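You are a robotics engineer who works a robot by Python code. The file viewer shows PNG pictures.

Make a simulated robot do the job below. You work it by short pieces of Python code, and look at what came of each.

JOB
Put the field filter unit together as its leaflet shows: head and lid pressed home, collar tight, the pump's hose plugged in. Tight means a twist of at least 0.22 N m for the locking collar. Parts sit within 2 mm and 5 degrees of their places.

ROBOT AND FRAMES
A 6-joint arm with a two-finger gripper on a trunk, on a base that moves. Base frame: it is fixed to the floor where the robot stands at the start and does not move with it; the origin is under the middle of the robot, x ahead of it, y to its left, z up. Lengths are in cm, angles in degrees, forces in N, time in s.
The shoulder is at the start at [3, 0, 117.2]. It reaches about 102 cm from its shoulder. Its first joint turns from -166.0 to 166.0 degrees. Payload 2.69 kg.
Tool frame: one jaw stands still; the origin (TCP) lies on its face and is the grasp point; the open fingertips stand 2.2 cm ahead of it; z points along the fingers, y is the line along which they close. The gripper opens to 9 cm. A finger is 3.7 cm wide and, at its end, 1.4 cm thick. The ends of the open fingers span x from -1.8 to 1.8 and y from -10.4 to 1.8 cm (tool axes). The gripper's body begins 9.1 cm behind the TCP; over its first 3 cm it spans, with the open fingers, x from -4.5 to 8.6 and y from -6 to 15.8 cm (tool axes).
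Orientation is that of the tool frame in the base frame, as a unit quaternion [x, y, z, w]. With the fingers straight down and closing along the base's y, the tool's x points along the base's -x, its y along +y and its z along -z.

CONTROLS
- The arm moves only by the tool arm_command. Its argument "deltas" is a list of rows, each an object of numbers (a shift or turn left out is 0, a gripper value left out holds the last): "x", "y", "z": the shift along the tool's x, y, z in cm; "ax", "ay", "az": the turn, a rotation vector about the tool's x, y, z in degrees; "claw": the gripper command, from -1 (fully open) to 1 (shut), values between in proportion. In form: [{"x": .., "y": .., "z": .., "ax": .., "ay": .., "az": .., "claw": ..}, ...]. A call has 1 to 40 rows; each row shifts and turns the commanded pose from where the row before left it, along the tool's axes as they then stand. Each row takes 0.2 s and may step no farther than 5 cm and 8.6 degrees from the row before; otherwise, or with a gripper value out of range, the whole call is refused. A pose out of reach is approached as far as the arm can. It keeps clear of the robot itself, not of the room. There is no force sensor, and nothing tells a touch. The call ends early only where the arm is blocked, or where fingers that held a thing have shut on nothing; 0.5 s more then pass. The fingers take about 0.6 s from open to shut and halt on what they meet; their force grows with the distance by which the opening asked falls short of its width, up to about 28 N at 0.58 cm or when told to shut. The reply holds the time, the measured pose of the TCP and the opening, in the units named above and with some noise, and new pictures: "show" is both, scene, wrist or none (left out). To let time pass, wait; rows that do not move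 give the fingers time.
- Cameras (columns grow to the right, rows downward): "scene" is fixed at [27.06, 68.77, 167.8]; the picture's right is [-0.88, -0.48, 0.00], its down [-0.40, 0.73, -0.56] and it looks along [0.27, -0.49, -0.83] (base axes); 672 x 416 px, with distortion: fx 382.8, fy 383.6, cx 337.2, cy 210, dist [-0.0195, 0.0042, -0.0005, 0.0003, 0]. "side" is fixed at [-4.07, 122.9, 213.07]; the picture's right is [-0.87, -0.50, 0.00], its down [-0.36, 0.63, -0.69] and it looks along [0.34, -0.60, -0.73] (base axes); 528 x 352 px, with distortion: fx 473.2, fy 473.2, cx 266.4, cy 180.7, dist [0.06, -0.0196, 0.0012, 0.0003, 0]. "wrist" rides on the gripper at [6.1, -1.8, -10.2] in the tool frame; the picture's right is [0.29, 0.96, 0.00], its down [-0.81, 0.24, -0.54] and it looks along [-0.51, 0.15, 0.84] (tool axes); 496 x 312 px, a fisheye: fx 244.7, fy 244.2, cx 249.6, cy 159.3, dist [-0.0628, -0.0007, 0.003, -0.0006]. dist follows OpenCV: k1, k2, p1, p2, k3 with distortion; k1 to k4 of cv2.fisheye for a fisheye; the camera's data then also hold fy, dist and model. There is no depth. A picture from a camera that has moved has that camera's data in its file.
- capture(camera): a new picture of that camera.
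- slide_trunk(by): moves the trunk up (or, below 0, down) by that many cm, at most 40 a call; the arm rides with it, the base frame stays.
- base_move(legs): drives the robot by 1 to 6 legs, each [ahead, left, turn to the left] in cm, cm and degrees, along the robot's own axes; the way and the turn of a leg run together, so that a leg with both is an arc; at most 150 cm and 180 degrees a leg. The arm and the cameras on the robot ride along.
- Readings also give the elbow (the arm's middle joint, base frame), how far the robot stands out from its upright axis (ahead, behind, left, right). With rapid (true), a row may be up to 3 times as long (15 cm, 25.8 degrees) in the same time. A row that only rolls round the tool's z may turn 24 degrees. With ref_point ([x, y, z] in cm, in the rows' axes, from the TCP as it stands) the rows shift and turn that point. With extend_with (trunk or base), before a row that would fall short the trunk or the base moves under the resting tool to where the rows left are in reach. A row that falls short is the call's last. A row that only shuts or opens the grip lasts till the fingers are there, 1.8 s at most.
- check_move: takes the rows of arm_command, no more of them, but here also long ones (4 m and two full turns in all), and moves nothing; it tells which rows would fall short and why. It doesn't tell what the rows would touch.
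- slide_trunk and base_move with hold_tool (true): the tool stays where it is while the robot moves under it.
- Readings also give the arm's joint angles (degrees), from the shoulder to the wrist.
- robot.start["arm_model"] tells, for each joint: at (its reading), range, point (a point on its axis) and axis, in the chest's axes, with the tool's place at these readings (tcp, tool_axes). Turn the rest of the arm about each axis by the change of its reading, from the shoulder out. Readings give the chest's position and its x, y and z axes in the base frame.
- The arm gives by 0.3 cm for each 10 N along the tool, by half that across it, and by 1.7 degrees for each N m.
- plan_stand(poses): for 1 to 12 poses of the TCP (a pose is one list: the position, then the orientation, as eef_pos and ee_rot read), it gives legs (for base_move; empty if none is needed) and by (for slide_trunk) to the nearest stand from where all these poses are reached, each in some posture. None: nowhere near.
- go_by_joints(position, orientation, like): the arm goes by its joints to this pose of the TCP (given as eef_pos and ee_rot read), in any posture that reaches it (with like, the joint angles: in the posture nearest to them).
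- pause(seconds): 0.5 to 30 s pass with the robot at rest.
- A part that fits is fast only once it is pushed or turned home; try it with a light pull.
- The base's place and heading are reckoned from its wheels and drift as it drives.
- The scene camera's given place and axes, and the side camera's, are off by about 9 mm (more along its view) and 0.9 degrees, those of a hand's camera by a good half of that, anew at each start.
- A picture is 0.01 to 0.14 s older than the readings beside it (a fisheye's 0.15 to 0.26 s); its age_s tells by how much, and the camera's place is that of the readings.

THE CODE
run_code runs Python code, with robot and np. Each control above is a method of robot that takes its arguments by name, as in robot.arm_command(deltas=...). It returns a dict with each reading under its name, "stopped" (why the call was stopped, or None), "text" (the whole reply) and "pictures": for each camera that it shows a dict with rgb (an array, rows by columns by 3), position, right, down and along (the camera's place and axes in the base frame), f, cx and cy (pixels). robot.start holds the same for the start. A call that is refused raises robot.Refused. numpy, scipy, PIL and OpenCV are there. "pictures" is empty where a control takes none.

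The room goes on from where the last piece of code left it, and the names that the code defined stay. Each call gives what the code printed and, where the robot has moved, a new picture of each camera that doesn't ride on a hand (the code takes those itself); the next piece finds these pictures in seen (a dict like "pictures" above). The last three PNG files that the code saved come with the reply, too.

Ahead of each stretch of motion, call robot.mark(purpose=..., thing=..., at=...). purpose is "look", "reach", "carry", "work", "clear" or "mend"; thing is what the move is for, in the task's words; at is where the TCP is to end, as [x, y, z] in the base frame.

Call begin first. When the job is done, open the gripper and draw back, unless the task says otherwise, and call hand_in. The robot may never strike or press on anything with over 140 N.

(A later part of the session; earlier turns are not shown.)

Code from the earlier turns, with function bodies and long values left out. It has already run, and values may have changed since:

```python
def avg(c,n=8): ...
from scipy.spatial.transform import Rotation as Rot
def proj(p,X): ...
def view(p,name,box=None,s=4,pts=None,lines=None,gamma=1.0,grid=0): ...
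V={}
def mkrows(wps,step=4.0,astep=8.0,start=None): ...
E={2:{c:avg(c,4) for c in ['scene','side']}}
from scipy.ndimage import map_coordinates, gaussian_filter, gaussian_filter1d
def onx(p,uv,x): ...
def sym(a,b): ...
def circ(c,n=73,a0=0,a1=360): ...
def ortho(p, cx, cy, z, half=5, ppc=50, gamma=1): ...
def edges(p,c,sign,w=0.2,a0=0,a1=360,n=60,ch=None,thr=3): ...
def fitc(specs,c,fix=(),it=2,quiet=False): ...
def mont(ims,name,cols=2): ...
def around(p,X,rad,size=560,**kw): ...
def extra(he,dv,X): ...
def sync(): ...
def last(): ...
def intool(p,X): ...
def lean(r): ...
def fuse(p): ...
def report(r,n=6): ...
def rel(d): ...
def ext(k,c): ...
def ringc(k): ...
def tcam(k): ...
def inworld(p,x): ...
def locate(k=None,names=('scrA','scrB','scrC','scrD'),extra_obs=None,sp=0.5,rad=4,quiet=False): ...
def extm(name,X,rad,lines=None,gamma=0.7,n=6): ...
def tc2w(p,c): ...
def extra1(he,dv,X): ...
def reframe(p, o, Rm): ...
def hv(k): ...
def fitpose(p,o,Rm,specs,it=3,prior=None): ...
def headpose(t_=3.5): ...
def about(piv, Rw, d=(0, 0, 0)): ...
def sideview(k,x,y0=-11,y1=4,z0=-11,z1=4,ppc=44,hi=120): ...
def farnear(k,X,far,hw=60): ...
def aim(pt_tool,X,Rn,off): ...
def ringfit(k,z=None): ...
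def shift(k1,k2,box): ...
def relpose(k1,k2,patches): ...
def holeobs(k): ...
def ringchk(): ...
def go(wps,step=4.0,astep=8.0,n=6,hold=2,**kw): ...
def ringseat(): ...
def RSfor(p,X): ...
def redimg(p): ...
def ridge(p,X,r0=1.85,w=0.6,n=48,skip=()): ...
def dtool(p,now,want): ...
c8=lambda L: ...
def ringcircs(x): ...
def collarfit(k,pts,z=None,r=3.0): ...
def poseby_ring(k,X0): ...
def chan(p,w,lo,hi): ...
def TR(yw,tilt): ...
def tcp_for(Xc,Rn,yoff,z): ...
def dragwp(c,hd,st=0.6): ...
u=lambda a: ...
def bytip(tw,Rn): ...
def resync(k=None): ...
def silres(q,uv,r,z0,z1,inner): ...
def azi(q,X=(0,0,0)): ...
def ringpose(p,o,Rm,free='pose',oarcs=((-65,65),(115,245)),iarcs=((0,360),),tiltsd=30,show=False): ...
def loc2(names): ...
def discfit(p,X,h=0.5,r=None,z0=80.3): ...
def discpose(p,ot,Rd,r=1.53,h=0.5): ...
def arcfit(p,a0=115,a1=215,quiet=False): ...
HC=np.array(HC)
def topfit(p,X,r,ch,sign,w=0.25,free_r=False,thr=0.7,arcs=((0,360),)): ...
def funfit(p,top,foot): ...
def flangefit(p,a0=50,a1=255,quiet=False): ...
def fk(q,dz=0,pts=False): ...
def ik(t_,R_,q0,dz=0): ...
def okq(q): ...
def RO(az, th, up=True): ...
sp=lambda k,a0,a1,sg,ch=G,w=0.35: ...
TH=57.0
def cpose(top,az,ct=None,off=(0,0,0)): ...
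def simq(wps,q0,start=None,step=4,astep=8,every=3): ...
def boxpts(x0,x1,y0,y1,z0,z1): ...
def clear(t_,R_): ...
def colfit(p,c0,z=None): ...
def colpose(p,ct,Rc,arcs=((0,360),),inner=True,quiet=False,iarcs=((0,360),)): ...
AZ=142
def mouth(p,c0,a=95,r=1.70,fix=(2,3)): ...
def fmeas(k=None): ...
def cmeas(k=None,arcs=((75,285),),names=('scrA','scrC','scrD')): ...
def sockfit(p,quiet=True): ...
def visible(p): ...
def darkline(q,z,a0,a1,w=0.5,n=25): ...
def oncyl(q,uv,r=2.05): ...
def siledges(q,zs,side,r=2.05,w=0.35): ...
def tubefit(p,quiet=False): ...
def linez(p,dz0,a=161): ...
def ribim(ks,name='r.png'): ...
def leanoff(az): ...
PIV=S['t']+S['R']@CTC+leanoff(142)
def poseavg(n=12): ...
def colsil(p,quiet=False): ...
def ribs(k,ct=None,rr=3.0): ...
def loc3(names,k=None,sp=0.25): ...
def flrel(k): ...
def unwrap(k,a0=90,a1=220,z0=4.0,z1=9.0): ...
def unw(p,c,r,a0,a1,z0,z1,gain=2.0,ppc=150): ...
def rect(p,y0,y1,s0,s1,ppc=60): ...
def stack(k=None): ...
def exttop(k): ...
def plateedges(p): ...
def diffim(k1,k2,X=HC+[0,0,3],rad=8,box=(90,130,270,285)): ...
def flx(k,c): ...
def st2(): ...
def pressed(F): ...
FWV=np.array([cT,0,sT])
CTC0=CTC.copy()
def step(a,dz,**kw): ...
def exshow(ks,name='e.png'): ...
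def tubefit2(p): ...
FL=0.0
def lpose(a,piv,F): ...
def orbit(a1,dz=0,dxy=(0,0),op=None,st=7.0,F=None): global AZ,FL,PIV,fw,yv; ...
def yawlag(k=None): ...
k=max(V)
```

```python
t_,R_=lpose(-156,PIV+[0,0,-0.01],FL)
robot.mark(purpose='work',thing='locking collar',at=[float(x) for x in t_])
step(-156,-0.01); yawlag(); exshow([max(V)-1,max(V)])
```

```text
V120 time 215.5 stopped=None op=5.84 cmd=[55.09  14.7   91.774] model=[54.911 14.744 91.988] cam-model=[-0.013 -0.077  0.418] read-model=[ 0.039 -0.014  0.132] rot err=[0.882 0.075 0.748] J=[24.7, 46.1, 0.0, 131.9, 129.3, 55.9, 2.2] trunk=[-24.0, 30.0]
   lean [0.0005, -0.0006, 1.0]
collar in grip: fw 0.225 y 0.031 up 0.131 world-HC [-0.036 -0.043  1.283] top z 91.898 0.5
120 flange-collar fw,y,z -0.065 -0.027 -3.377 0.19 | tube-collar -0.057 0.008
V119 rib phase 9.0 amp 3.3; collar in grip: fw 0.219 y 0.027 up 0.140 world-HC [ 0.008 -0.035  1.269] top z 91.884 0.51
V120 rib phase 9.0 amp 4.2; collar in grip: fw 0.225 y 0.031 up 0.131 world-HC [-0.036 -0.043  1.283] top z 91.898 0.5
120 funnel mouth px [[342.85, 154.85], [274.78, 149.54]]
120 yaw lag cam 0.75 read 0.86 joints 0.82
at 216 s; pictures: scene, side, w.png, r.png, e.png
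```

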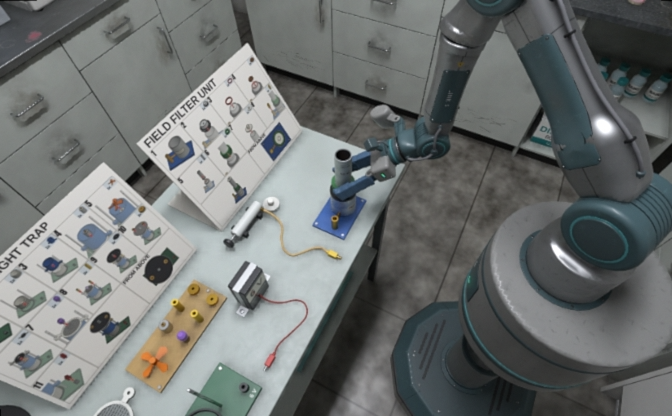

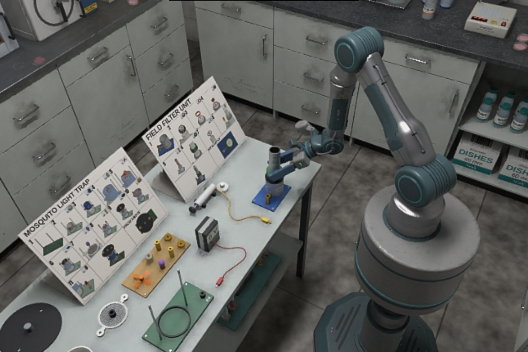

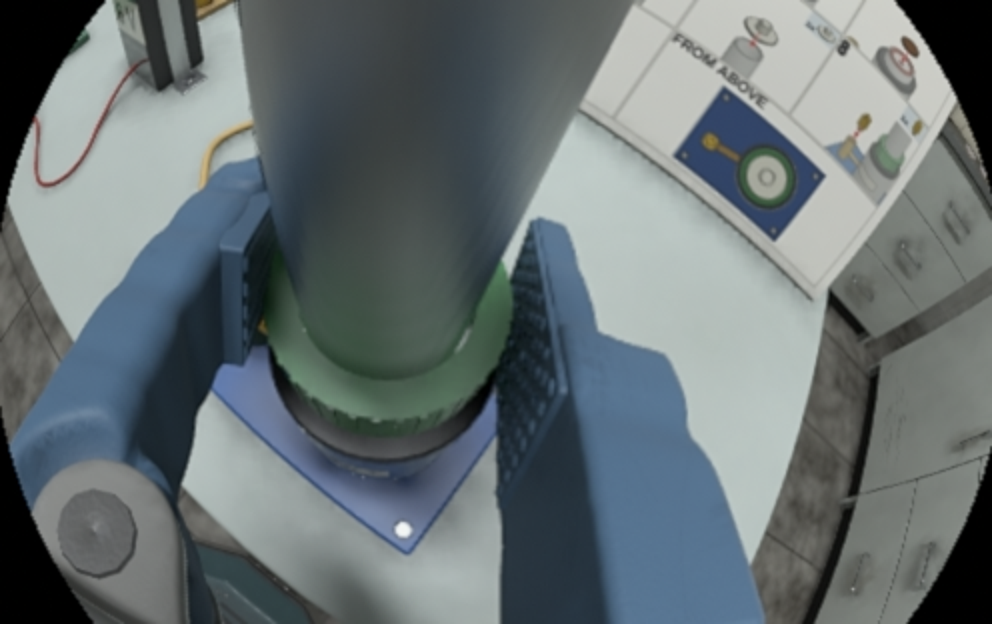

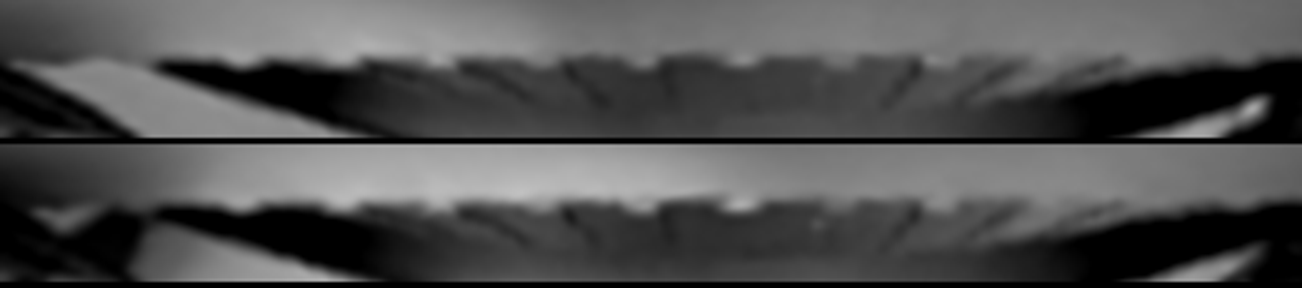

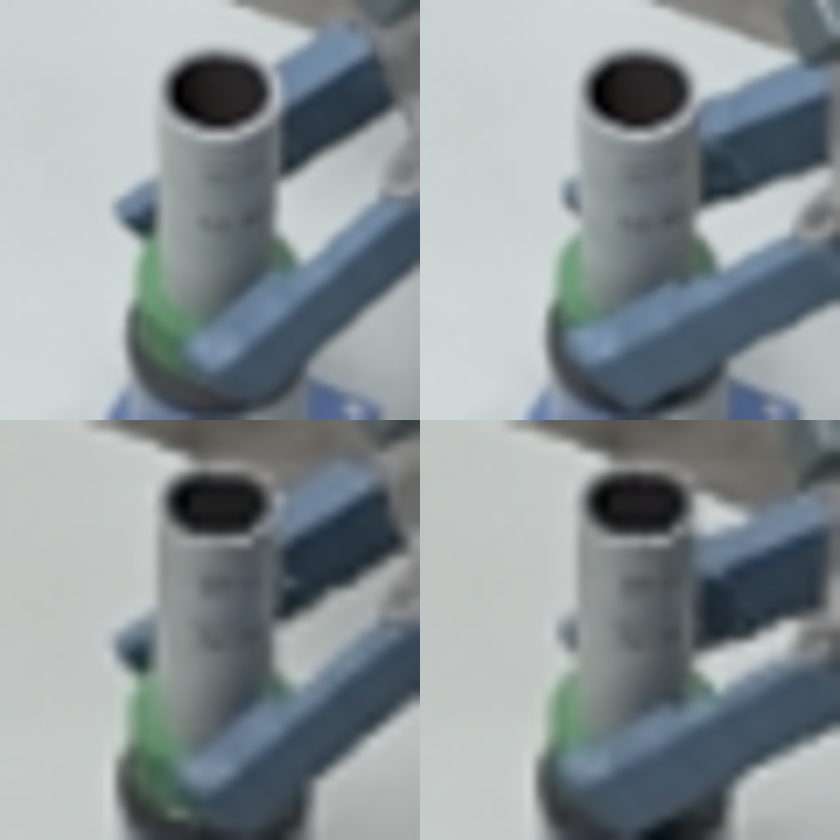

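```python
t_,R_=lpose(-173,PIV+[0,0,-0.01],FL)
robot.mark(purpose='work',thing='locking collar',at=[float(x) for x in t_])
step(-173,-0.01); yawlag(); exshow([max(V)-1,max(V)])
```

```text
V121 time 216.8 stopped=None op=5.84 cmd=[54.313 14.328 91.764] model=[54.143 14.4   91.972] cam-model=[-0.168 -0.038  0.391] read-model=[ 0.007 -0.11   0.288] rot err=[0.705 0.08  0.841] J=[18.1, 45.3, 0.0, 138.6, 155.0, 60.5, -1.8] trunk=[-24.0, 30.0]
   lean [0.0006, -0.0003, 1.0]
collar in grip: fw 0.239 y 0.033 up 0.125 world-HC [-0.073 -0.035  1.253] top z 91.868 0.43
121 flange-collar fw,y,z -0.091 -0.017 -3.275 0.17 | tube-collar -0.002 -0.035
V120 rib phase 9.0 amp 4.2; collar in grip: fw 0.225 y 0.031 up 0.131 world-HC [-0.036 -0.043  1.283] top z 91.898 0.5
V121 rib phase 9.0 amp 4.2; collar in grip: fw 0.239 y 0.033 up 0.125 world-HC [-0.073 -0.035  1.253] top z 91.868 0.43
121 funnel mouth px [[342.86, 154.86], [274.73, 149.46]]
121 yaw lag cam 0.84 read 0.81 joints 0.86
at 217 s; pictures: scene, side, w.png, r.png, e.png
```

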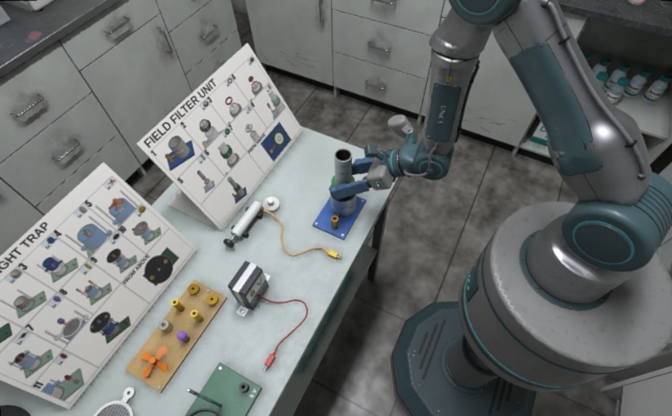

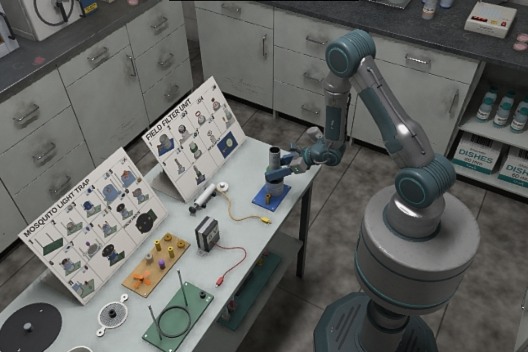

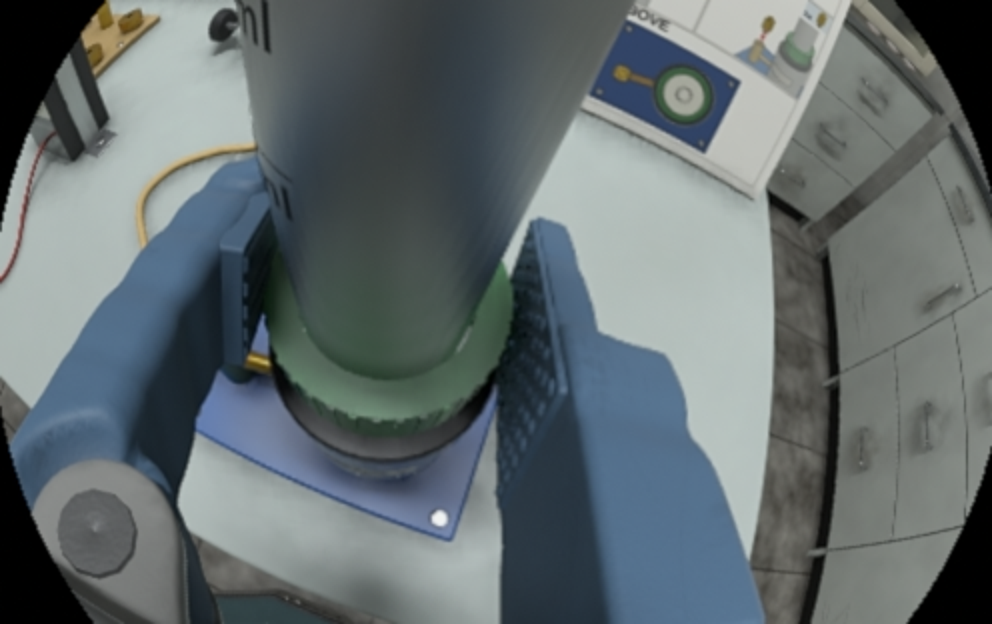

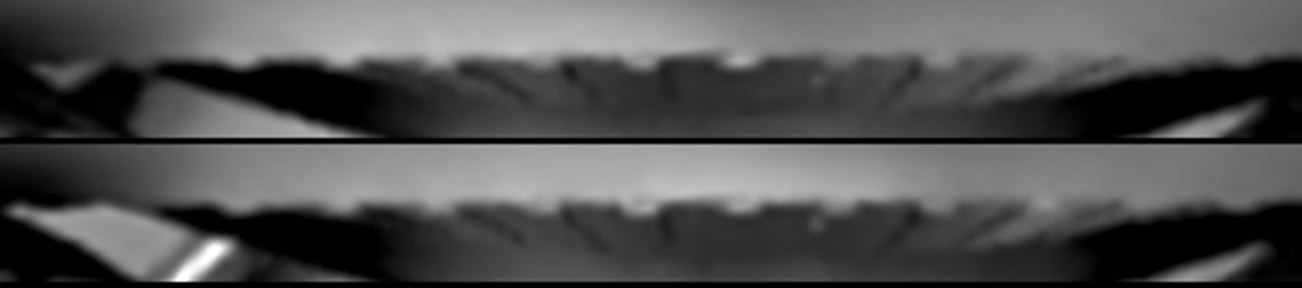

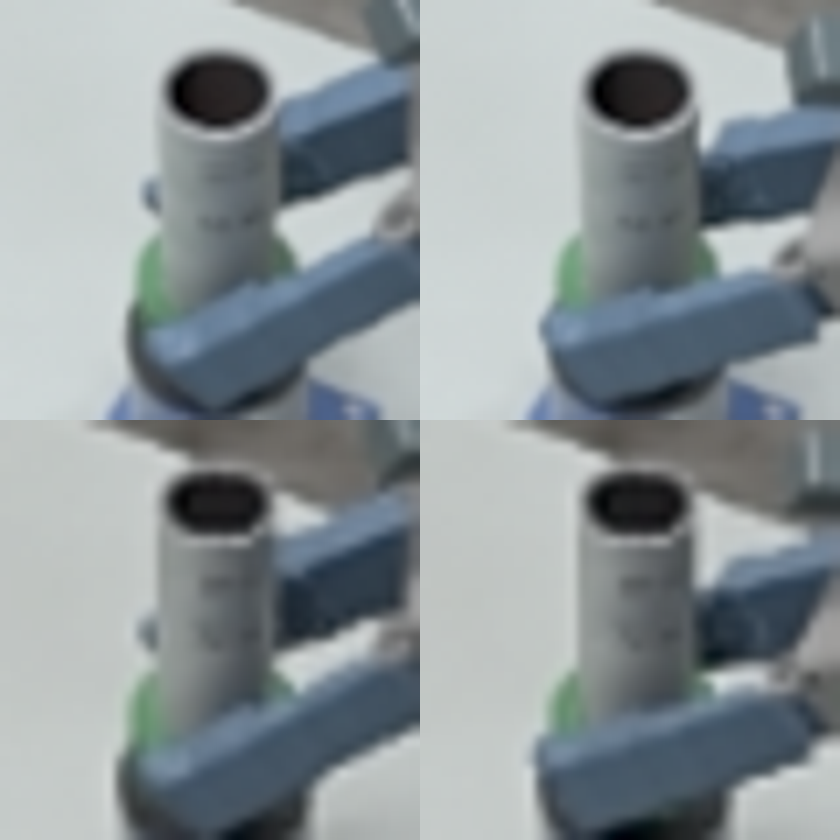

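```python
for k in range(92,max(V)+1):
    v=V[k]; q=v['r']; Rc=v['Rc']; az=np.degrees(np.arctan2(-Rc[1,2],-Rc[0,2]))
    f_=np.array([Rc[0,2],Rc[1,2],0]); f_/=np.linalg.norm(f_); l_=np.cross([0,0,1],f_); B=np.c_[f_,l_,[0,0,1]]
    rv=(Rot.from_matrix(v['R']@Rc.T).as_rotvec(degrees=True)+Rot.from_matrix(fk(q['joint angles'])[1]@Rc.T).as_rotvec(degrees=True))/2
    print(k,'t',q['time_s'],'az %.0f'%az,'op',q['opening'],'cz %.2f'%v['tc'][2],'rot(fw,left,up)',(rv@B).round(2),'pos',((v['tm']-v['tc'])@B).round(2),'lean',q['chest axes'][2][:2])
```

```text
92 t 165.0 az -168 op 5.88 cz 94.02 rot(fw,left,up) [-0.15 -0.44  0.3 ] pos [0.05 0.01 0.07] lean [0.003, -0.0008]
93 t 167.3 az -168 op 5.88 cz 93.12 rot(fw,left,up) [ 0.03 -0.12  0.37] pos [0.05 0.01 0.07] lean [0.003, -0.0008]
94 t 169.2 az -168 op 5.88 cz 92.22 rot(fw,left,up) [-0.02 -0.17  0.32] pos [0.05 0.02 0.08] lean [0.0029, -0.0008]
95 t 170.9 az -168 op 5.88 cz 91.27 rot(fw,left,up) [ 0.78 -0.51  0.57] pos [-0.19  0.1   0.23] lean [0.0002, -0.0005]
96 t 173.0 az -168 op 5.88 cz 92.45 rot(fw,left,up) [ 0.03 -0.13  0.34] pos [0.06 0.02 0.07] lean [0.003, -0.0007]
97 t 175.7 az -168 op 5.88 cz 97.01 rot(fw,left,up) [-0.3  -0.25  0.36] pos [0.05 0.02 0.08] lean [0.0029, -0.0007]
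98 t 177.6 az -168 op 5.88 cz 93.85 rot(fw,left,up) [ 0.12 -0.06  0.32] pos [0.05 0.02 0.08] lean [0.0029, -0.0008]
99 t 178.3 az -168 op 5.88 cz 93.73 rot(fw,left,up) [ 0.13 -0.1   0.28] pos [0.05 0.02 0.08] lean [0.0029, -0.0008]
100 t 180.4 az -168 op 5.88 cz 93.03 rot(fw,left,up) [ 0.16 -0.11  0.28] pos [0.05 0.01 0.07] lean [0.003, -0.0008]
101 t 181.7 az -168 op 5.88 cz 92.68 rot(fw,left,up) [ 0.13 -0.17  0.33] pos [0.06 0.01 0.07] lean [0.0031, -0.0008]
102 t 183.0 az -168 op 5.88 cz 92.38 rot(fw,left,up) [ 0.12 -0.08  0.34] pos [0.05 0.01 0.07] lean [0.003, -0.0008]
103 t 184.2 az -168 op 5.88 cz 91.89 rot(fw,left,up) [ 0.18 -0.01  0.51] pos [-0.04  0.02  0.13] lean [0.002, -0.001]
104 t 185.3 az -168 op 5.88 cz 91.42 rot(fw,left,up) [ 0.88 -0.25  0.69] pos [-0.18  0.07  0.22] lean [0.0004, -0.0007]
105 t 186.4 az -168 op 5.93 cz 90.95 rot(fw,left,up) [ 1.27 -0.45  0.41] pos [-0.26  0.08  0.27] lean [-0.0005, -0.0008]
106 t 188.5 az -168 op 5.89 cz 92.15 rot(fw,left,up) [-0.27 -0.31  0.1 ] pos [0.05 0.01 0.07] lean [0.003, -0.0008]
107 t 190.4 az -168 op 5.98 cz 91.40 rot(fw,left,up) [ 0.47 -0.39  0.28] pos [-0.03  0.04  0.13] lean [0.002, -0.0008]
108 t 191.7 az -168 op 6.04 cz 90.75 rot(fw,left,up) [ 0.42 -0.54  0.41] pos [-0.13  0.07  0.19] lean [0.0009, -0.0007]
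109 t 192.8 az -168 op 6.04 cz 90.25 rot(fw,left,up) [ 0.46 -0.74  0.25] pos [-0.21  0.09  0.24] lean [-0.0001, -0.0006]
110 t 194.9 az -168 op 6.04 cz 91.48 rot(fw,left,up) [-0.23 -0.27  0.19] pos [0.11 0.03 0.04] lean [0.0036, -0.0005]
111 t 196.3 az -168 op 6.84 cz 92.45 rot(fw,left,up) [ 0.02 -0.28  0.12] pos [0.03 0.03 0.09] lean [0.0027, -0.0007]
112 t 203.4 az 72 op 6.84 cz 92.45 rot(fw,left,up) [0.18 0.09 0.31] pos [-0.19  0.04  0.06] lean [0.0035, 0.0007]
113 t 204.8 az 72 op 5.93 cz 92.45 rot(fw,left,up) [ 0.17 -0.03  0.27] pos [-0.17  0.03  0.06] lean [0.0034, 0.0006]
114 t 206.3 az 37 op 5.93 cz 92.39 rot(fw,left,up) [ 0.05 -0.02  0.28] pos [-0.18 -0.    0.03] lean [0.004, 0.0001]
115 t 208.2 az -8 op 5.87 cz 92.35 rot(fw,left,up) [-0.21 -0.08  0.14] pos [-0.09 -0.13  0.05] lean [0.0036, 0.0002]
116 t 210.3 az -53 op 5.87 cz 92.30 rot(fw,left,up) [-0.06  0.04  0.1 ] pos [-0.02 -0.09  0.06] lean [0.0034, -0.0007]
117 t 211.8 az -88 op 5.84 cz 91.81 rot(fw,left,up) [ 0.81 -0.19  0.34] pos [0.01 0.11 0.17] lean [0.0013, -0.001]
118 t 213.3 az -123 op 5.84 cz 91.79 rot(fw,left,up) [0.66 0.08 0.7 ] pos [-0.11  0.11  0.2 ] lean [0.0008, -0.0014]
119 t 214.4 az -138 op 5.84 cz 91.78 rot(fw,left,up) [ 0.63 -0.14  0.6 ] pos [-0.1   0.13  0.2 ] lean [0.0007, -0.0008]
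120 t 215.5 az -156 op 5.84 cz 91.77 rot(fw,left,up) [ 0.79 -0.23  0.78] pos [-0.15  0.11  0.21] lean [0.0005, -0.0006]
121 t 216.8 az -173 op 5.84 cz 91.76 rot(fw,left,up) [0.65 0.01 0.85] pos [-0.16  0.09  0.21] lean [0.0006, -0.0003]
at 217 s; pictures: none, as the robot has not moved
```

```python
t_,R_=lpose(-63,PIV,0)
robot.mark(purpose='reach',thing='locking collar',at=[float(x) for x in t_])
wps=[]
t0,R0=lpose(AZ,PIV,0); wps.append((t0,R0,None)); wps.append((t0,R0,6.8))
CTC=CTC0+np.array([0,-0.35,0]); t1,R1=lpose(AZ,PIV,0); wps.append((t1,R1,None))
n=14
for i in range(1,n+1):
    wps.append((*lpose(AZ+(-63-AZ)*i/n,PIV,0),None))
rows,_,_=mkrows(wps); print(len(rows),robot.check_move(deltas=rows)['text'][:200])
print([np.round(clear(w[0],w[1]),1) for w in wps[::4]])
go(wps); AZ=-63; FL=0; Rn=RO(AZ,TH); yv=Rn[:,1].copy(); fw=np.array([Rn[0,2],Rn[1,2],0]); fw/=np.linalg.norm(fw)
stack(); view(last(),'w.png',s=2.0,gamma=0.9)
k=max(V); E[k]={c:avg(c,6) for c in ['scene','side']}; exttop(k); exshow([k-1,k])
```

```text
17 every row is in reach
[array([ 0.4, 25. ]), array([ 0.4, 24.1]), array([ 0.4, 20.3]), array([ 0.4, 12.9]), array([0.4, 9.6])]
V122 time 221.6 stopped=None op=6.83 cmd=[56.08  18.904 92.232] model=[56.213 18.921 92.259] cam-model=[-0.013  0.066  0.101] read-model=[-0.033  0.119 -0.019] rot err=[-0.103  0.087  0.233] J=[18.2, 63.7, 0.0, 76.2, 36.0, 87.9, 26.8] trunk=[-24.0, 30.0]
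   lean [0.0039, -0.0009, 1.0]
collar in grip: fw 0.223 y -0.221 up 0.167 world-HC [0.307 0.066 1.52 ] top z 92.135 0.47
122 flange-collar fw,y,z -0.069 -0.025 -3.394 0.15 | tube-collar -2.814 1.977
122 funnel mouth px [[342.9, 154.89], [273.83, 148.33]]
at 222 s; pictures: scene, side, w.png, e.png
```

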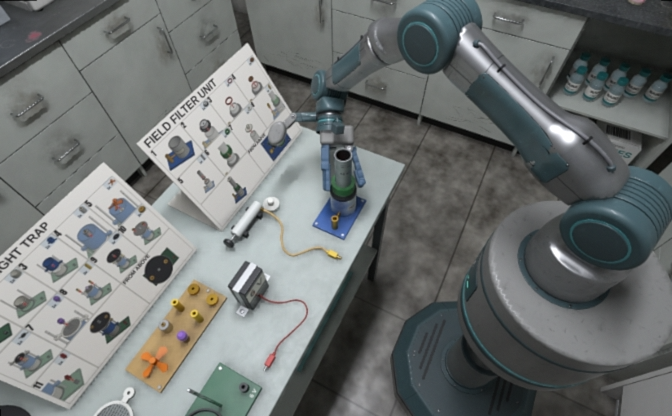

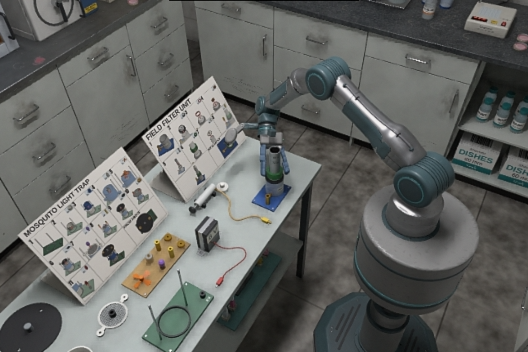

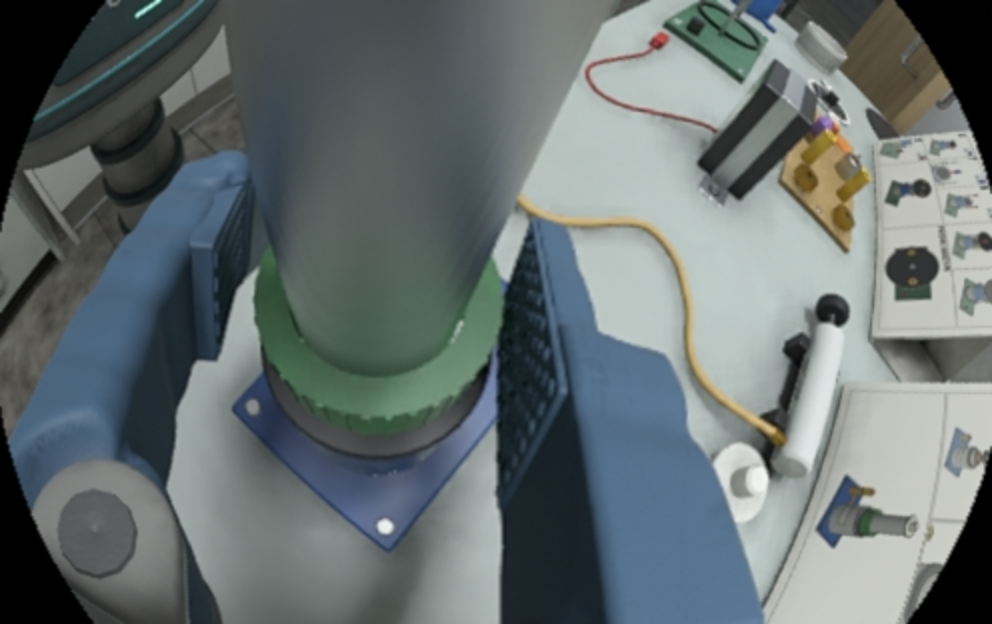

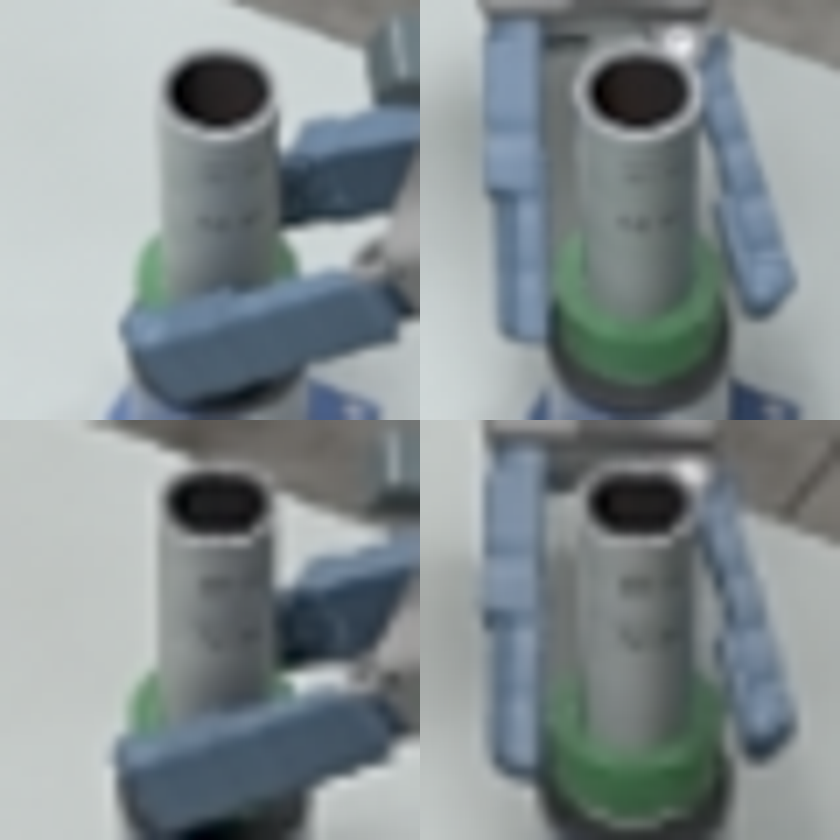

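```python
CTC=CTC0+np.array([0,-0.1,0]); t1,R1=lpose(AZ,PIV,0)
robot.mark(purpose='work',thing='locking collar',at=[float(x) for x in lpose(-98,PIV,18)[0]])
go([(t1,R1,None),(t1,R1,5.35)],hold=0); stack(); k0=max(V)
CTC=CTC0+np.array([0,-0.05,0])
wps=[(*lpose(-63-2,PIV,18),None)]+[(*lpose(-65-33*i/5,PIV+[0,0,-0.015*i/5],18),None) for i in range(1,6)]
go(wps); AZ=-98; FL=18; PIV=PIV+[0,0,-0.015]
stack(); k=max(V); view(last(),'w.png',s=2.0,gamma=0.9); ribim([k0,k]); yawlag(k0); yawlag()
E[k]={c:avg(c,6) for c in ['scene','side']}; exttop(k); exshow([122,k])
```

```text
V123 time 222.3 stopped=None op=5.89 cmd=[55.858 18.791 92.232] model=[55.954 18.789 92.281] cam-model=[-0.153  0.147  0.031] read-model=[-0.024  0.101 -0.161] rot err=[-0.095  0.137  0.34 ] J=[18.4, 63.5, 0.0, 76.8, 35.8, 87.7, 26.6] trunk=[-24.0, 30.0]
   lean [0.0035, -0.0011, 1.0]
collar in grip: fw -0.063 y 0.001 up 0.207 world-HC [ 0.352 -0.206  1.568] top z 92.183 0.47
123 flange-collar fw,y,z -0.074 -0.033 -3.326 0.11 | tube-collar -2.335 0.441
V124 time 224.0 stopped=None op=5.92 cmd=[56.429 17.201 91.749] model=[56.378 17.209 91.887] cam-model=[-0.056  0.134  0.312] read-model=[0.122 0.101 0.243] rot err=[0.075 0.735 0.487] J=[25.6, 55.6, 0.0, 97.4, 58.9, 68.4, 27.8] trunk=[-24.0, 30.0]
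   lean [0.0019, -0.001, 1.0]
collar in grip: fw -0.062 y 0.007 up 0.166 world-HC [ 0.098 -0.21   1.193] top z 91.808 0.55
124 flange-collar fw,y,z -0.064 -0.017 -3.341 0.2 | tube-collar -0.031 0.033
V123 rib phase 9.3 amp 2.8; collar in grip: fw -0.063 y 0.001 up 0.207 world-HC [ 0.352 -0.206  1.568] top z 92.183 0.47
V124 rib phase 9.7 amp 2.8; collar in grip: fw -0.062 y 0.007 up 0.166 world-HC [ 0.098 -0.21   1.193] top z 91.808 0.55
123 yaw lag cam 0.34 read 0.28 joints 0.24
124 yaw lag cam 0.49 read 0.53 joints 0.47
124 funnel mouth px [[342.96, 154.53], [275.26, 149.36]]
at 224 s; pictures: scene, side, w.png, r.png, e.png
```

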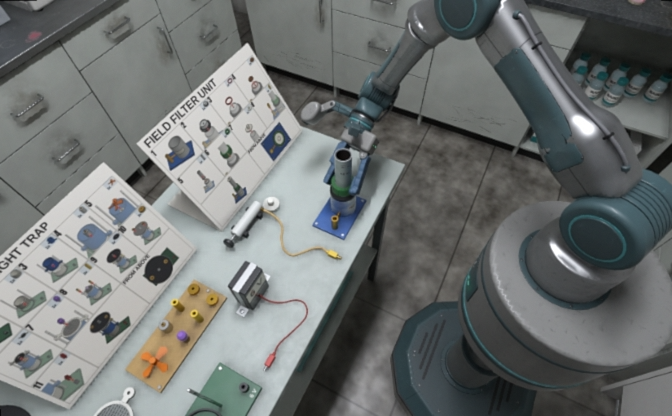

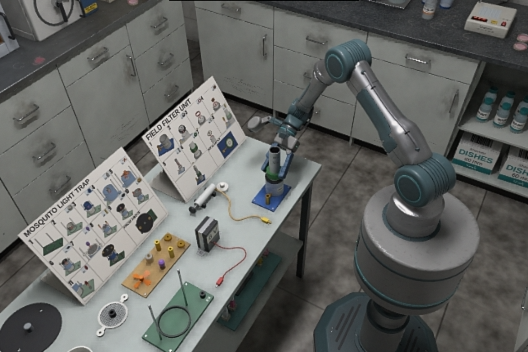

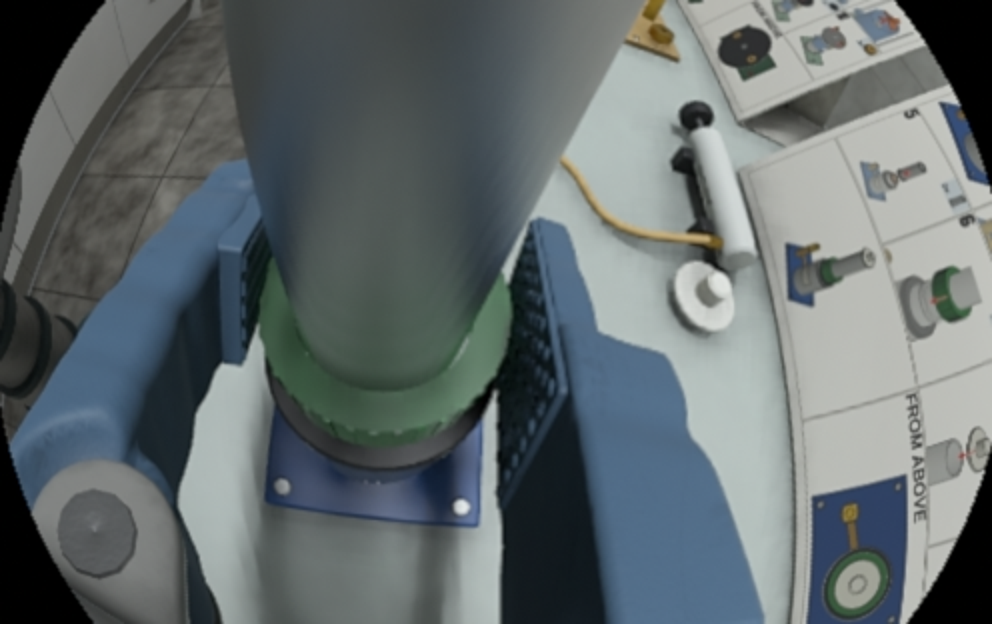

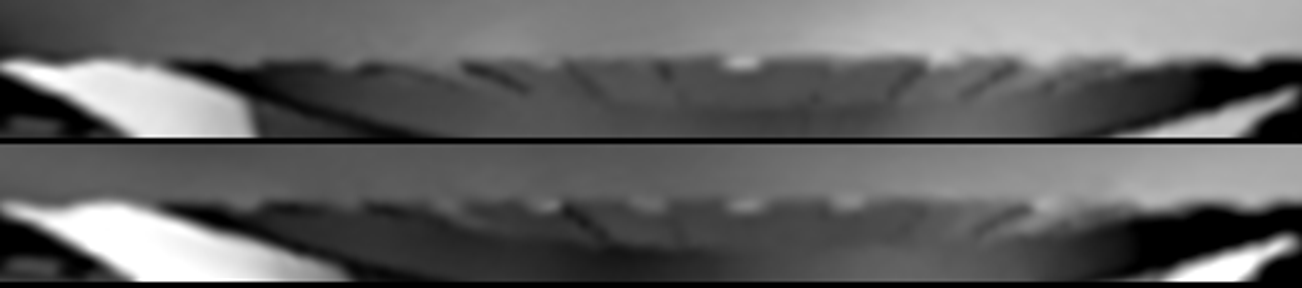

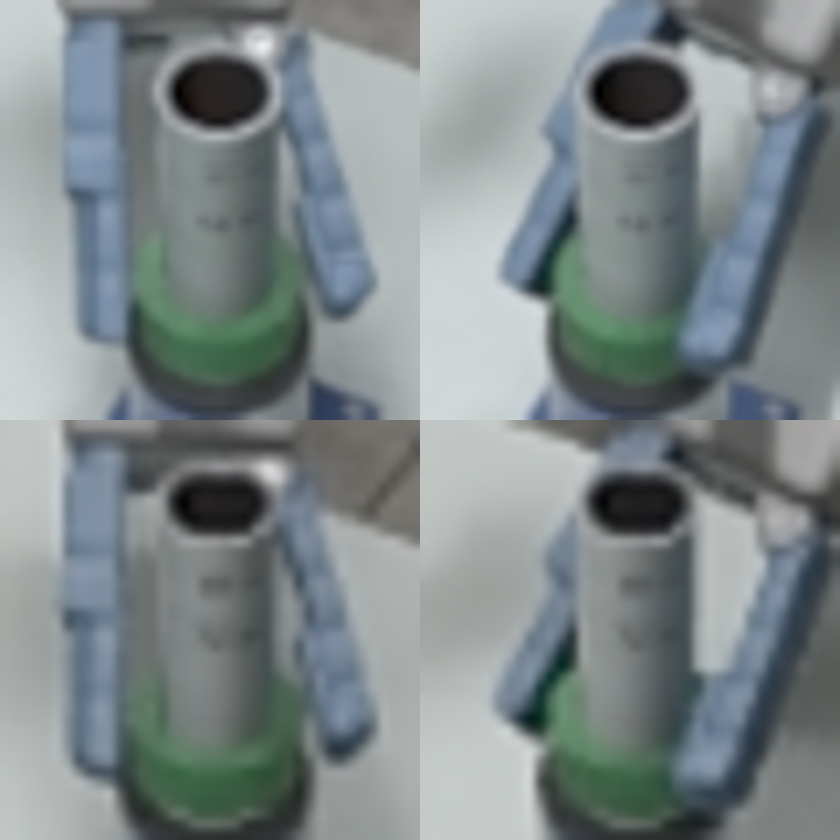

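```python
def colz(k,c,span=22):
    q=ext(k,c); a=azi(q,HC)+180; g=q['rgb']@np.array([-0.5,1,-0.5]); A=np.radians(a+np.linspace(-span,span,25)); zs=np.linspace(88.3,94.8,131)
    P_=np.array([map_coordinates(g,proj(q,np.c_[np.full(131,HC[0]+3*np.cos(t_)),np.full(131,HC[1]+3*np.sin(t_)),zs]).T[::-1],order=3) for t_ in A]).mean(0)
    L_=np.array([map_coordinates(q['rgb'][...,1],proj(q,np.c_[np.full(131,HC[0]+3*np.cos(t_)),np.full(131,HC[1]+3*np.sin(t_)),zs]).T[::-1],order=3) for t_ in A]).mean(0)
    m=P_.max()/2; i=np.argmax(P_>m); j=130-np.argmax(P_[::-1]>m)
    lo=np.interp(m,P_[i-1:i+1],zs[i-1:i+1]) if i>0 else np.nan; hi=np.interp(-m,-P_[j:j+2],zs[j:j+2])
    d=np.gradient(L_); w=np.clip(d,0,None)**2*(abs(zs-92.2)<0.7); mid=(w*zs).sum()/w.sum()
    return np.round([lo,mid,hi,P_.max()],2)
for k in sorted(x for x in E if isinstance(x,int) and x>=74):
    Rc=V[k]['Rc']; az=np.degrees(np.arctan2(-Rc[1,2],-Rc[0,2]))
    print(k,'az %.0f'%az,V[k]['op'],'cz %.2f'%V[k]['tc'][2],colz(k,'scene'),colz(k,'side'))
```

```text
82 az 142 5.87 cz 94.52 [90.34 91.99 93.66  2.04] [91.93 92.65 94.44 13.26]
84 az 142 5.87 cz 92.62 [89.1  92.53 90.68  1.1 ] [90.2  91.65 93.5   8.91]
86 az 32 5.92 cz 92.38 [89.98 91.82 91.06  0.35] [89.82 91.98 94.8   0.58]
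87 az -43 5.92 cz 92.35 [90.59 92.64 94.22 36.62] [90.46 92.62 93.86 30.41]
88 az -98 5.92 cz 92.31 [90.57 92.59 94.12 37.23] [90.39 92.58 93.83 29.16]
89 az -133 5.92 cz 92.19 [92.46 91.62 94.24 14.55] [89.79 91.78 94.44  5.47]
90 az -168 5.98 cz 92.17 [88.99 92.66 89.47  0.19] [89.57 92.8  91.79  0.78]
91 az -168 5.93 cz 92.57 [89.25 92.74 91.51  0.2 ] [91.17 92.67 93.23  0.57]
92 az -168 5.88 cz 94.02 [89.88 91.64 92.32  0.2 ] [89.39 91.78 92.41  0.46]
93 az -168 5.88 cz 93.12 [89.93 92.84 90.75  0.33] [90.03 91.58 92.83  0.61]
94 az -168 5.88 cz 92.22 [89.54 92.68 91.7   0.19] [89.26 92.85 92.03  0.4 ]
95 az -168 5.88 cz 91.27 [94.75 92.65 94.8   0.24] [89.25 92.82 91.48  0.21]
96 az -168 5.88 cz 92.45 [90.73 92.68 91.84  0.28] [89.69 92.84 92.28  0.34]
97 az -168 5.88 cz 97.01 [89.54 91.68 94.26  0.28] [92.11 91.6  94.44  0.63]
98 az -168 5.88 cz 93.85 [90.59 91.64 92.19  0.21] [91.63 91.78 93.64  0.45]
99 az -168 5.88 cz 93.73 [91.88 91.64 92.71  0.05] [90.74 91.74 92.48  0.51]
100 az -168 5.88 cz 93.03 [89.84 92.84 91.91  0.1 ] [89.03 91.6  92.73  0.47]
101 az -168 5.88 cz 92.68 [90.05 92.76 92.47  0.2 ] [90.65 92.11 92.88  0.48]
102 az -168 5.88 cz 92.38 [89.6  92.74 91.31  0.28] [89.52 92.85 92.32  0.33]
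103 az -168 5.88 cz 91.89 [90.38 92.65 91.75  0.37] [89.11 92.81 91.12  0.54]
104 az -168 5.88 cz 91.42 [94.74 92.65 94.8   0.27] [89.38 92.81 90.77  0.31]
105 az -168 5.93 cz 90.95 [94.7  92.62 94.8   0.46] [88.89 92.77 91.65  0.6 ]
106 az -168 5.89 cz 92.15 [90.62 92.67 91.18  0.07] [89.15 92.82 90.67  0.6 ]
107 az -168 5.98 cz 91.40 [94.53 92.51 94.8   1.56] [94.46 92.72 94.8   0.87]
108 az -168 6.04 cz 90.75 [93.68 92.23 94.8   4.39] [93.68 92.59 94.8   2.39]
109 az -168 6.04 cz 90.25 [93.65 92.17 94.8   4.55] [93.65 92.57 94.8   2.46]
110 az -168 6.04 cz 91.48 [93.61 92.15 94.8   4.47] [93.48 92.56 94.8   2.05]
112 az 72 6.84 cz 92.45 [88.93 92.55 90.26  0.43] [89.63 92.53 92.91  0.62]
114 az 37 5.93 cz 92.39 [89.49 91.84 91.    1.87] [89.79 92.06 91.33  1.88]
115 az -8 5.87 cz 92.35 [92.08 92.75 94.44 13.43] [90.35 92.38 94.15 10.73]
116 az -53 5.87 cz 92.30 [90.81 92.76 94.43 39.98] [90.69 92.63 94.08 32.4 ]
117 az -88 5.84 cz 91.81 [90.45 92.54 94.04 36.58] [90.29 92.56 93.78 29.58]
118 az -123 5.84 cz 91.79 [90.23 91.88 94.15 18.95] [89.91 91.89 93.73 12.97]
119 az -138 5.84 cz 91.78 [92.83 91.73 94.52  7.58] [89.67 91.94 94.39  3.94]
120 az -156 5.84 cz 91.77 [94.54 92.28 94.8   0.66] [94.4  92.46 94.8   0.57]
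121 az -173 5.84 cz 91.76 [89.34 92.76 90.69  0.43] [89.58 92.86 91.16  1.95]
122 az -63 6.83 cz 92.23 [90.38 92.51 94.01 36.94] [90.25 92.51 93.72 31.72]
124 az -98 5.92 cz 91.75 [90.43 92.48 93.98 35.69] [90.16 92.45 93.72 27.25]
at 224 s; pictures: none, as the robot has not moved
```

```python
CTC=CTC0+np.array([0,-0.05,0])-0.24*FWV
robot.mark(purpose='work',thing='locking collar',at=[float(x) for x in lpose(-138,PIV,18)[0]])
step(-138,-0.06); yawlag(); exshow([max(V)-1,max(V)])
```

```text
V125 time 225.7 stopped=None op=5.92 cmd=[55.953 15.465 91.689] model=[55.875 15.391 91.835] cam-model=[-0.176  0.099  0.385] read-model=[-0.025 -0.031  0.225] rot err=[0.433 0.236 0.814] J=[27.5, 47.9, 0.0, 122.4, 103.4, 54.3, 11.1] trunk=[-24.0, 30.0]
   lean [0.0016, -0.0019, 1.0]
collar in grip: fw -0.070 y 0.033 up 0.201 world-HC [ 0.031 -0.156  1.177] top z 91.793 0.43
125 flange-collar fw,y,z -0.048 -0.037 -3.282 0.17 | tube-collar -0.031 -0.013
V124 rib phase 9.7 amp 2.8; collar in grip: fw -0.062 y 0.007 up 0.166 world-HC [ 0.098 -0.21   1.193] top z 91.808 0.55
V125 rib phase 9.4 amp 3.9; collar in grip: fw -0.070 y 0.033 up 0.201 world-HC [ 0.031 -0.156  1.177] top z 91.793 0.43
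125 funnel mouth px [[342.98, 154.9], [274.84, 149.29]]
125 yaw lag cam 0.81 read 0.73 joints 0.85
at 226 s; pictures: scene, side, w.png, r.png, e.png
```

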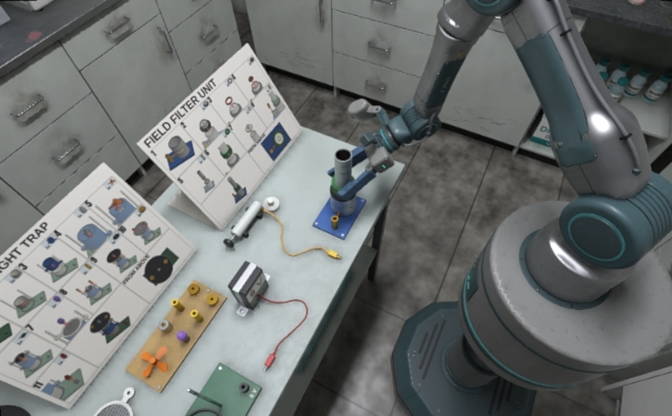

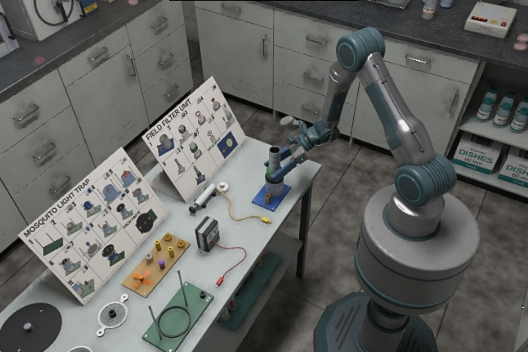

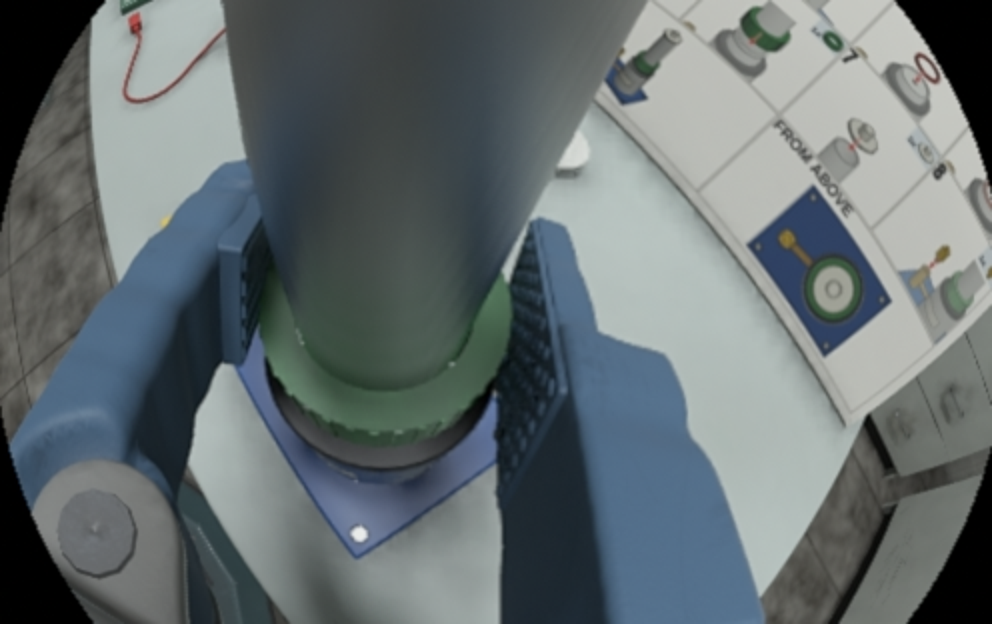

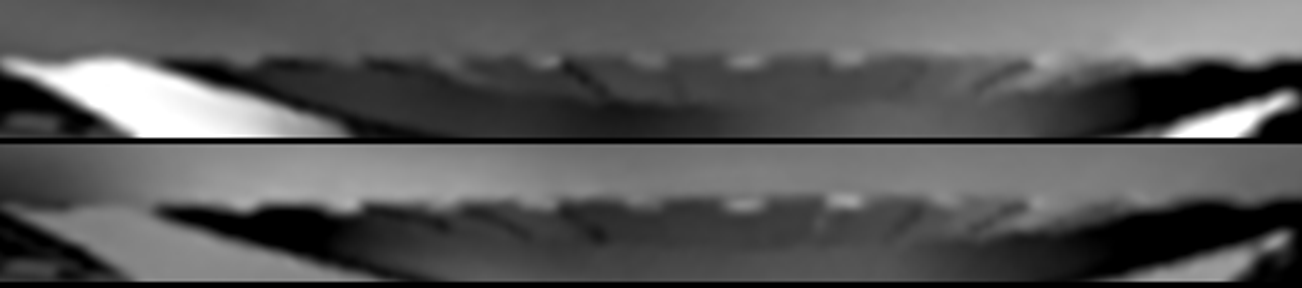

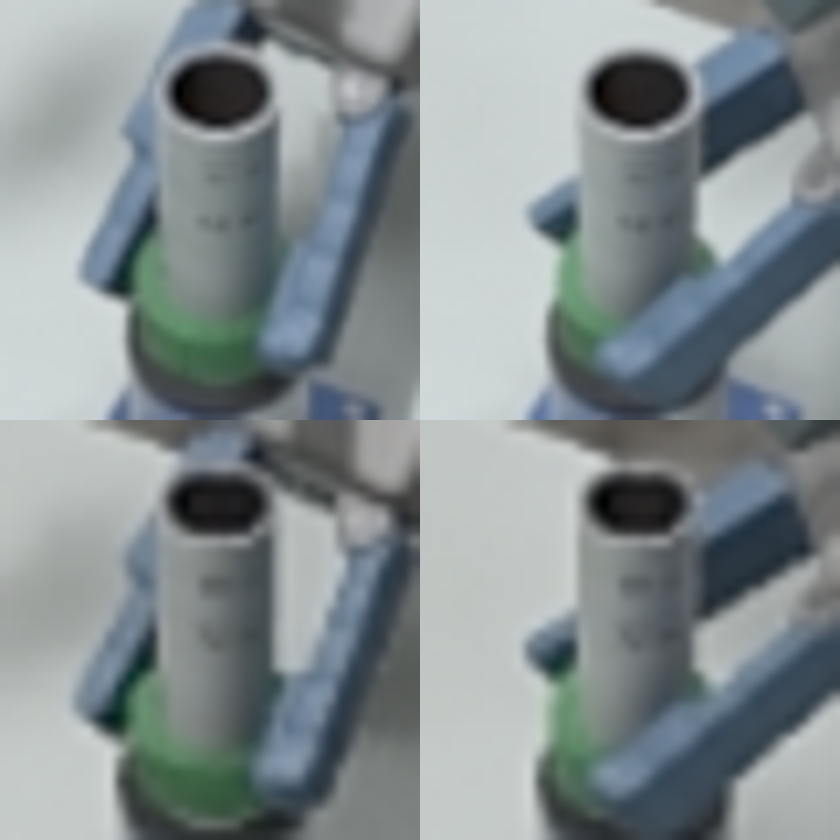

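```python
CTC=CTC0+np.array([0,-0.05,0])-0.16*FWV
robot.mark(purpose='work',thing='locking collar',at=[float(x) for x in lpose(-173,PIV,18)[0]])
step(-173,-0.02); yawlag(); exshow([max(V)-1,max(V)])
```

```text
V126 time 227.2 stopped=None op=5.92 cmd=[54.474 14.327 91.669] model=[54.377 14.336 91.829] cam-model=[-0.028  0.071  0.444] read-model=[ 0.003 -0.086  0.181] rot err=[ 0.554 -0.306  0.448] J=[17.6, 45.7, 0.0, 138.5, 156.0, 61.1, -2.1] trunk=[-24.0, 30.0]
   lean [0.0014, -0.001, 1.0]
collar in grip: fw -0.036 y 0.027 up 0.177 world-HC [-0.064 -0.103  1.158] top z 91.773 0.49
126 flange-collar fw,y,z -0.066 -0.03 -3.164 0.15 | tube-collar -0.059 -0.031
V125 rib phase 9.4 amp 3.9; collar in grip: fw -0.070 y 0.033 up 0.201 world-HC [ 0.031 -0.156  1.177] top z 91.793 0.43
V126 rib phase 9.5 amp 3.0; collar in grip: fw -0.036 y 0.027 up 0.177 world-HC [-0.064 -0.103  1.158] top z 91.773 0.49
126 funnel mouth px [[342.91, 154.87], [274.79, 149.53]]
126 yaw lag cam 0.45 read 0.44 joints 0.51
at 227 s; pictures: scene, side, w.png, r.png, e.png
```

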